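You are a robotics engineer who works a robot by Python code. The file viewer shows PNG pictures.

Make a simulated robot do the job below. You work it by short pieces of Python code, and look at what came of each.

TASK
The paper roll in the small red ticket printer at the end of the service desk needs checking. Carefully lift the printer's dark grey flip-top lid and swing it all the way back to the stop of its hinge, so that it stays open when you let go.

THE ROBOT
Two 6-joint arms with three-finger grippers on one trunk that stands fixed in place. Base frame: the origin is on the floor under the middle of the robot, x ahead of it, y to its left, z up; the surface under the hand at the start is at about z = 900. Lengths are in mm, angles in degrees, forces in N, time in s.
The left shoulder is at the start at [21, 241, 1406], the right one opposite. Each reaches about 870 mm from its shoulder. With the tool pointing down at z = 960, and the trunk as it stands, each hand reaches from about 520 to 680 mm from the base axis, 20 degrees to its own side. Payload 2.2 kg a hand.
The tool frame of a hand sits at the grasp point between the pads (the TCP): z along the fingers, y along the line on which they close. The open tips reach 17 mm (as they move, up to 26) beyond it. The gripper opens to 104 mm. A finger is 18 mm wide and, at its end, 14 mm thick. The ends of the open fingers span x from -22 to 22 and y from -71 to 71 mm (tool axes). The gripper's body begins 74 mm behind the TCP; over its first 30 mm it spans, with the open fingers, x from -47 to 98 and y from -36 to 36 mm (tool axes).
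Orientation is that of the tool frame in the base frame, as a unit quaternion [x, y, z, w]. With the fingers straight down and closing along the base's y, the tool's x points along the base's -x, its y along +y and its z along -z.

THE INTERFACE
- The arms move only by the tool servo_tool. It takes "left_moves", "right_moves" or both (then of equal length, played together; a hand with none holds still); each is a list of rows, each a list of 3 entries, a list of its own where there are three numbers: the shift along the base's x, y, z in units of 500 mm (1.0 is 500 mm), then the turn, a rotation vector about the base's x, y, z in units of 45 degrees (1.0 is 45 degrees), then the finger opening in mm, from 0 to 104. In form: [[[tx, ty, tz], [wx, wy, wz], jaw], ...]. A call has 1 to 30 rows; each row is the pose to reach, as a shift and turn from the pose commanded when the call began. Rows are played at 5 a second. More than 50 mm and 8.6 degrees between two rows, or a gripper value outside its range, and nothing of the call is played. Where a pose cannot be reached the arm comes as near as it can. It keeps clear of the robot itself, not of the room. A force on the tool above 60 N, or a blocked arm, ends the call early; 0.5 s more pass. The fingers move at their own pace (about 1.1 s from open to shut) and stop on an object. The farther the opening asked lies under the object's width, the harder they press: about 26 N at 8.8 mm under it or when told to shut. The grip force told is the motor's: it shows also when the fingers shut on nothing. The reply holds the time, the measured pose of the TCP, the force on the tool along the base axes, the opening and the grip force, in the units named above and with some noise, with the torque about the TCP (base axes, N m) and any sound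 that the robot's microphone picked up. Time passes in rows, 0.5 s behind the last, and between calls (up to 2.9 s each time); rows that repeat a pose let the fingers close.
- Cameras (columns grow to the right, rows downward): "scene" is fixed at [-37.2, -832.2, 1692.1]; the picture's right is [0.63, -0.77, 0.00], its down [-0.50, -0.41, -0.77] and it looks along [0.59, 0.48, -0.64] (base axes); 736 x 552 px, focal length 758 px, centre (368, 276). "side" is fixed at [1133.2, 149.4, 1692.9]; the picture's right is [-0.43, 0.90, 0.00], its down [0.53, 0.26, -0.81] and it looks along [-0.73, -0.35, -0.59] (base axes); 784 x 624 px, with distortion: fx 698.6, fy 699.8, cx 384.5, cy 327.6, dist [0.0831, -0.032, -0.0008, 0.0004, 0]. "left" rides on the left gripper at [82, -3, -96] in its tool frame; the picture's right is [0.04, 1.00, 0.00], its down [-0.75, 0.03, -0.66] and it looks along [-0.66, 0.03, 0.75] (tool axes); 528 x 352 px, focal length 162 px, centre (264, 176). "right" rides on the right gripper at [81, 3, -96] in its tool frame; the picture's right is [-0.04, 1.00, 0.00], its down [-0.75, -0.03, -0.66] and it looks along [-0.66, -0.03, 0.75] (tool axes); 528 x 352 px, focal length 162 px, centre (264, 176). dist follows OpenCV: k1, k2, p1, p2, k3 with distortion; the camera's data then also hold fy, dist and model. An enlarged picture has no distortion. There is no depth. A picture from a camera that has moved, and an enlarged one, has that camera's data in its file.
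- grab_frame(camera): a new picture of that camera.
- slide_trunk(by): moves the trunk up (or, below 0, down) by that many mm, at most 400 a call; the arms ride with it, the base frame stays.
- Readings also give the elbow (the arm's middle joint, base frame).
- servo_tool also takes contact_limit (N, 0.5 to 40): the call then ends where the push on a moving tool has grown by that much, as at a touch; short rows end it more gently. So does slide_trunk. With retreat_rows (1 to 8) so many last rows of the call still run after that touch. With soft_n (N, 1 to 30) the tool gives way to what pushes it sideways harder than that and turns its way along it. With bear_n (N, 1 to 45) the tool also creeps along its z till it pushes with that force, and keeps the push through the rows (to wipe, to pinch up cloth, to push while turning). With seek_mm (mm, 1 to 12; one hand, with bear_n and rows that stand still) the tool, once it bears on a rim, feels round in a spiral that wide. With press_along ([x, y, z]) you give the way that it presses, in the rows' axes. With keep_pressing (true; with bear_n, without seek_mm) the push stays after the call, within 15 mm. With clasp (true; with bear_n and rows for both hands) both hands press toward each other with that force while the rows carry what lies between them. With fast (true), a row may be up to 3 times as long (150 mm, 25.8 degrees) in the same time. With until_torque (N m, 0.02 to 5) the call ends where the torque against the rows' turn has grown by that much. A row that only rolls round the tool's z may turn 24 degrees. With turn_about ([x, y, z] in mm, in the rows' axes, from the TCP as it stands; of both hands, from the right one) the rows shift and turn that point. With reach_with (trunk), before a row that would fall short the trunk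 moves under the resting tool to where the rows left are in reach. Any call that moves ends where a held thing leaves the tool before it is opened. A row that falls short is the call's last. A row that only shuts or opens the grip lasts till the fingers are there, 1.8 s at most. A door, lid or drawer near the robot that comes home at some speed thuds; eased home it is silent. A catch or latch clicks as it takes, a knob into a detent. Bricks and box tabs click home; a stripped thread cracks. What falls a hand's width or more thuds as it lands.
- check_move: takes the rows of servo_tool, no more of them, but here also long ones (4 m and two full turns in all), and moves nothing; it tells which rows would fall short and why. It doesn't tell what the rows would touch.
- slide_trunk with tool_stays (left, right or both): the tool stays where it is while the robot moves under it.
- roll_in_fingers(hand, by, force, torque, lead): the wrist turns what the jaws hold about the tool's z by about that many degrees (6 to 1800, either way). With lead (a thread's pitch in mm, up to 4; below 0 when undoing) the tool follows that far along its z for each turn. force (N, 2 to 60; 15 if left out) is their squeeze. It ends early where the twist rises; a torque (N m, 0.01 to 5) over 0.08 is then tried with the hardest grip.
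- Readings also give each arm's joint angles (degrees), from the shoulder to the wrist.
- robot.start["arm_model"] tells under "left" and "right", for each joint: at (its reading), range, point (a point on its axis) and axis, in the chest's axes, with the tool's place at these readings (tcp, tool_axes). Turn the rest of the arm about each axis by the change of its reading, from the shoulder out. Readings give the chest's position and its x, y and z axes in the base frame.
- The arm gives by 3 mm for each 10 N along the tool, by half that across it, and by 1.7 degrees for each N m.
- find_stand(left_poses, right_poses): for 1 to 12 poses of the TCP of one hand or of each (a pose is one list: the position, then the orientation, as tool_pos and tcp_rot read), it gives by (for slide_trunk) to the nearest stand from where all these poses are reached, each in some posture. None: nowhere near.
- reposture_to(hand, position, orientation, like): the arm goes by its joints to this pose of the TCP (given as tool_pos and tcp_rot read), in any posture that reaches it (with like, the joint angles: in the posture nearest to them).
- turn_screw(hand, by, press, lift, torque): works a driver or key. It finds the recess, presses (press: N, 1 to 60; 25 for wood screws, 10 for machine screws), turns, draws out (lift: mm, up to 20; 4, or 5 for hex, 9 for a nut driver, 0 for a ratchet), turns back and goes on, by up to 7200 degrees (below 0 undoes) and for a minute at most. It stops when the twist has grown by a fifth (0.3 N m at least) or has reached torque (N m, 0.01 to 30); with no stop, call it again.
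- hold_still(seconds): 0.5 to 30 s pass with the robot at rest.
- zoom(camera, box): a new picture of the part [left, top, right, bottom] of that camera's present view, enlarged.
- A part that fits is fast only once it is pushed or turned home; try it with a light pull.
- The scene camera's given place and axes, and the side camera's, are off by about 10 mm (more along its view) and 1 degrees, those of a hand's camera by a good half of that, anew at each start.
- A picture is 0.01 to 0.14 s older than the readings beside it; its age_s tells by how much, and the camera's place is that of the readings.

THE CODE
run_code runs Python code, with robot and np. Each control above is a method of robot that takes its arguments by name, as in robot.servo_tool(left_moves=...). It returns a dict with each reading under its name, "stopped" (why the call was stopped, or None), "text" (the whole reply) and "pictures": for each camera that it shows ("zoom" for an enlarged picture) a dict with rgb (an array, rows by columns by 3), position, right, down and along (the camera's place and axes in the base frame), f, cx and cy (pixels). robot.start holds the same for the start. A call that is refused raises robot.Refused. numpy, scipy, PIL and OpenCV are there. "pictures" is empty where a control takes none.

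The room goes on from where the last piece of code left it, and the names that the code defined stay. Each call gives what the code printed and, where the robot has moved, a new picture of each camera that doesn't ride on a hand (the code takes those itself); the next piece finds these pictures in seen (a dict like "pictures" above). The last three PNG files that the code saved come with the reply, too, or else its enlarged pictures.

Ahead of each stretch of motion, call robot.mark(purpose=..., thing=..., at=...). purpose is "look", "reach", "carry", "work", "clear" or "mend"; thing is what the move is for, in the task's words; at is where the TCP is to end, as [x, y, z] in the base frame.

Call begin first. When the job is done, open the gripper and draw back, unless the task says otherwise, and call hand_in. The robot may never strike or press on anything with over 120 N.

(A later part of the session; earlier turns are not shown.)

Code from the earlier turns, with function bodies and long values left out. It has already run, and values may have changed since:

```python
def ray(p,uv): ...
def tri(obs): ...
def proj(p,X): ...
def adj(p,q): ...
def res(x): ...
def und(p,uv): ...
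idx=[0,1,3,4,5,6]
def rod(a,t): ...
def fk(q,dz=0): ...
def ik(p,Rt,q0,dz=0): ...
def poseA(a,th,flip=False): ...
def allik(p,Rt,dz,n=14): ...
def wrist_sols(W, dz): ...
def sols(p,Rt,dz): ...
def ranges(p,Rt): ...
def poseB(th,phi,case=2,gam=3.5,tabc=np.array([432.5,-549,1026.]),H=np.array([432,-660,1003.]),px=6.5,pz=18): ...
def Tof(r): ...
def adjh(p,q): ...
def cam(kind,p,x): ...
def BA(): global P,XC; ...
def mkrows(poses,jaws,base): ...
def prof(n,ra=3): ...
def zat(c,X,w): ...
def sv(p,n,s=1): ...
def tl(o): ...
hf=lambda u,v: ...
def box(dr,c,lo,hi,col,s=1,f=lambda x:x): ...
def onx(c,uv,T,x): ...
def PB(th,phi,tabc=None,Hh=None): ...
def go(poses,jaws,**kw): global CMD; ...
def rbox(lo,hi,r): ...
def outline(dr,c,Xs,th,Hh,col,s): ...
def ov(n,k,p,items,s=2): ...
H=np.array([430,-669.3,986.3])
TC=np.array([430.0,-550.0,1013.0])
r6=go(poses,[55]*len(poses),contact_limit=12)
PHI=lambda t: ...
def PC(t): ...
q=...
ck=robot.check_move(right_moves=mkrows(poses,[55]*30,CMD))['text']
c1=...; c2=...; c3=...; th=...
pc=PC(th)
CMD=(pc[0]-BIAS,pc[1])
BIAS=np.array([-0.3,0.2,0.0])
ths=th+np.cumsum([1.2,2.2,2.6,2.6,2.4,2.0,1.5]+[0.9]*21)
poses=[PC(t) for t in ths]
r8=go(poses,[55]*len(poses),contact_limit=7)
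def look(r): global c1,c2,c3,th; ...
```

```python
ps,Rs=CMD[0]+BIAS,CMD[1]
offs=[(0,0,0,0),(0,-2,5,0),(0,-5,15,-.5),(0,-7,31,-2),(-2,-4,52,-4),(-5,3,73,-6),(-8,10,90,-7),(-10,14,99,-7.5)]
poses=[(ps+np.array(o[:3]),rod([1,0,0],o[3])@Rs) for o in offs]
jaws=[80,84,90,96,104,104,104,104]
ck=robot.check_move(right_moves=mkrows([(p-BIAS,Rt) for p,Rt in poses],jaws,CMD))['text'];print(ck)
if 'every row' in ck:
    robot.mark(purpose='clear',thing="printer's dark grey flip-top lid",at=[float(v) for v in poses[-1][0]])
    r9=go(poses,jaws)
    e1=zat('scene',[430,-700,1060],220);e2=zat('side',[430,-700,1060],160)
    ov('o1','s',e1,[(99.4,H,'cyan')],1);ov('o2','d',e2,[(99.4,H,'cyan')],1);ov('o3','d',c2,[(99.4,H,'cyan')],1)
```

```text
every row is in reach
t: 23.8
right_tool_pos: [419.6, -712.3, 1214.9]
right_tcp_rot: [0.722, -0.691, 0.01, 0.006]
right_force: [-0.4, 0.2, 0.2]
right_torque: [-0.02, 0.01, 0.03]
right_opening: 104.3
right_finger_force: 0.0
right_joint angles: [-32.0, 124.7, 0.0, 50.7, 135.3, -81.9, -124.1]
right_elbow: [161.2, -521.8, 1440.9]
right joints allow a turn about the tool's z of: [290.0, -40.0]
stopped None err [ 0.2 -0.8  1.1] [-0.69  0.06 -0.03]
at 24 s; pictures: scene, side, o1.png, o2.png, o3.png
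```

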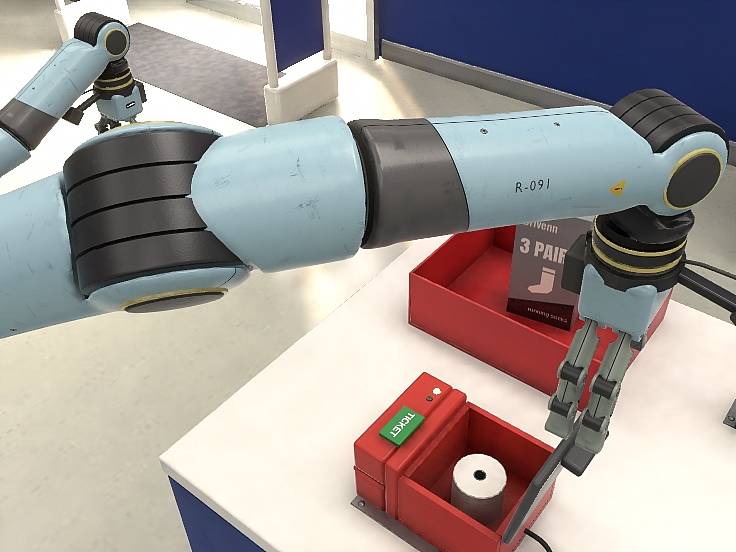

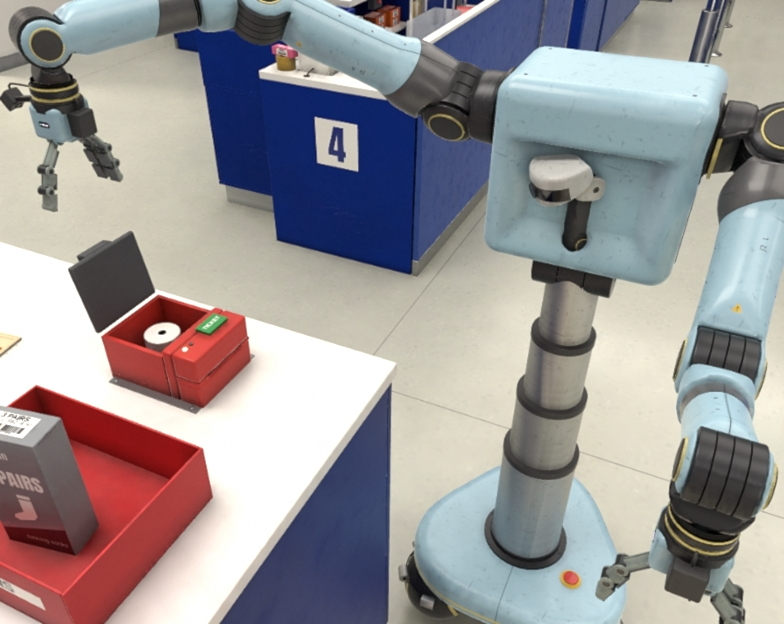

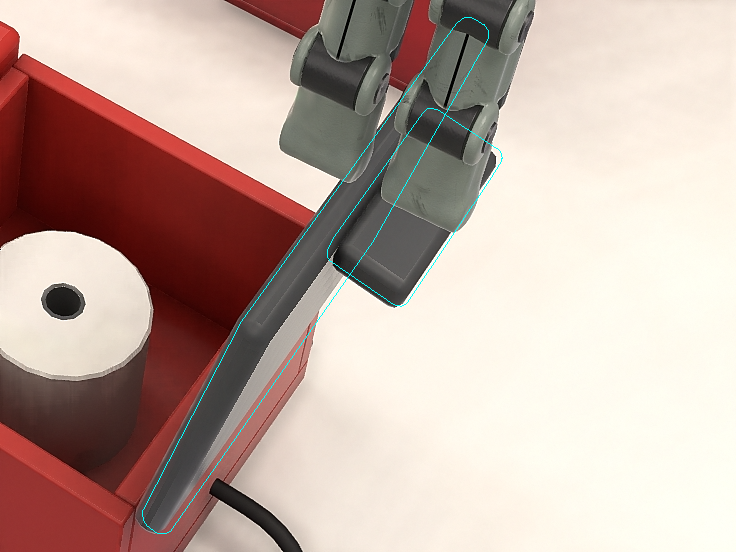

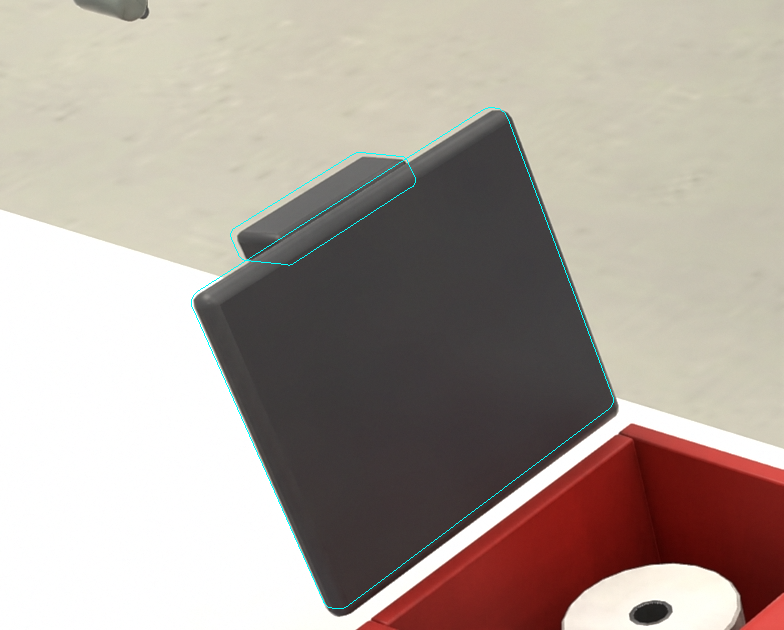

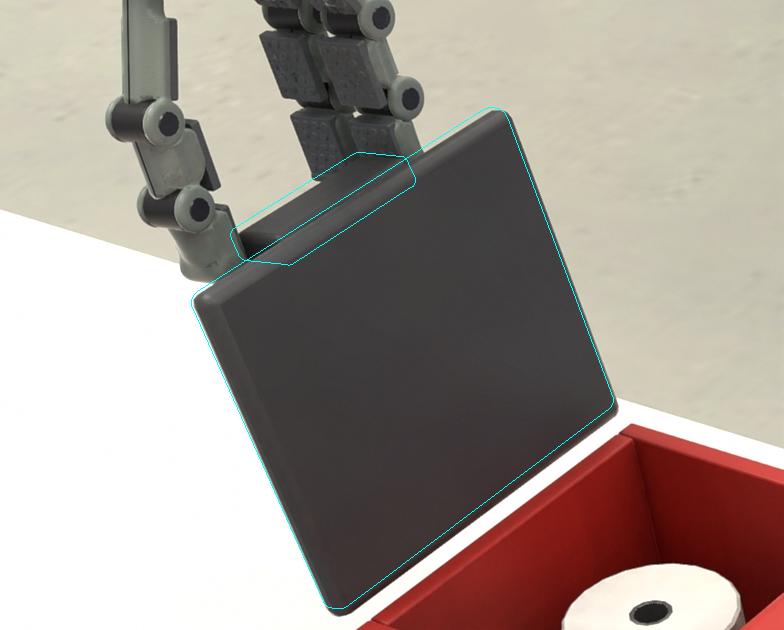

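Request:
hand_in()

```text
Handed in.
```

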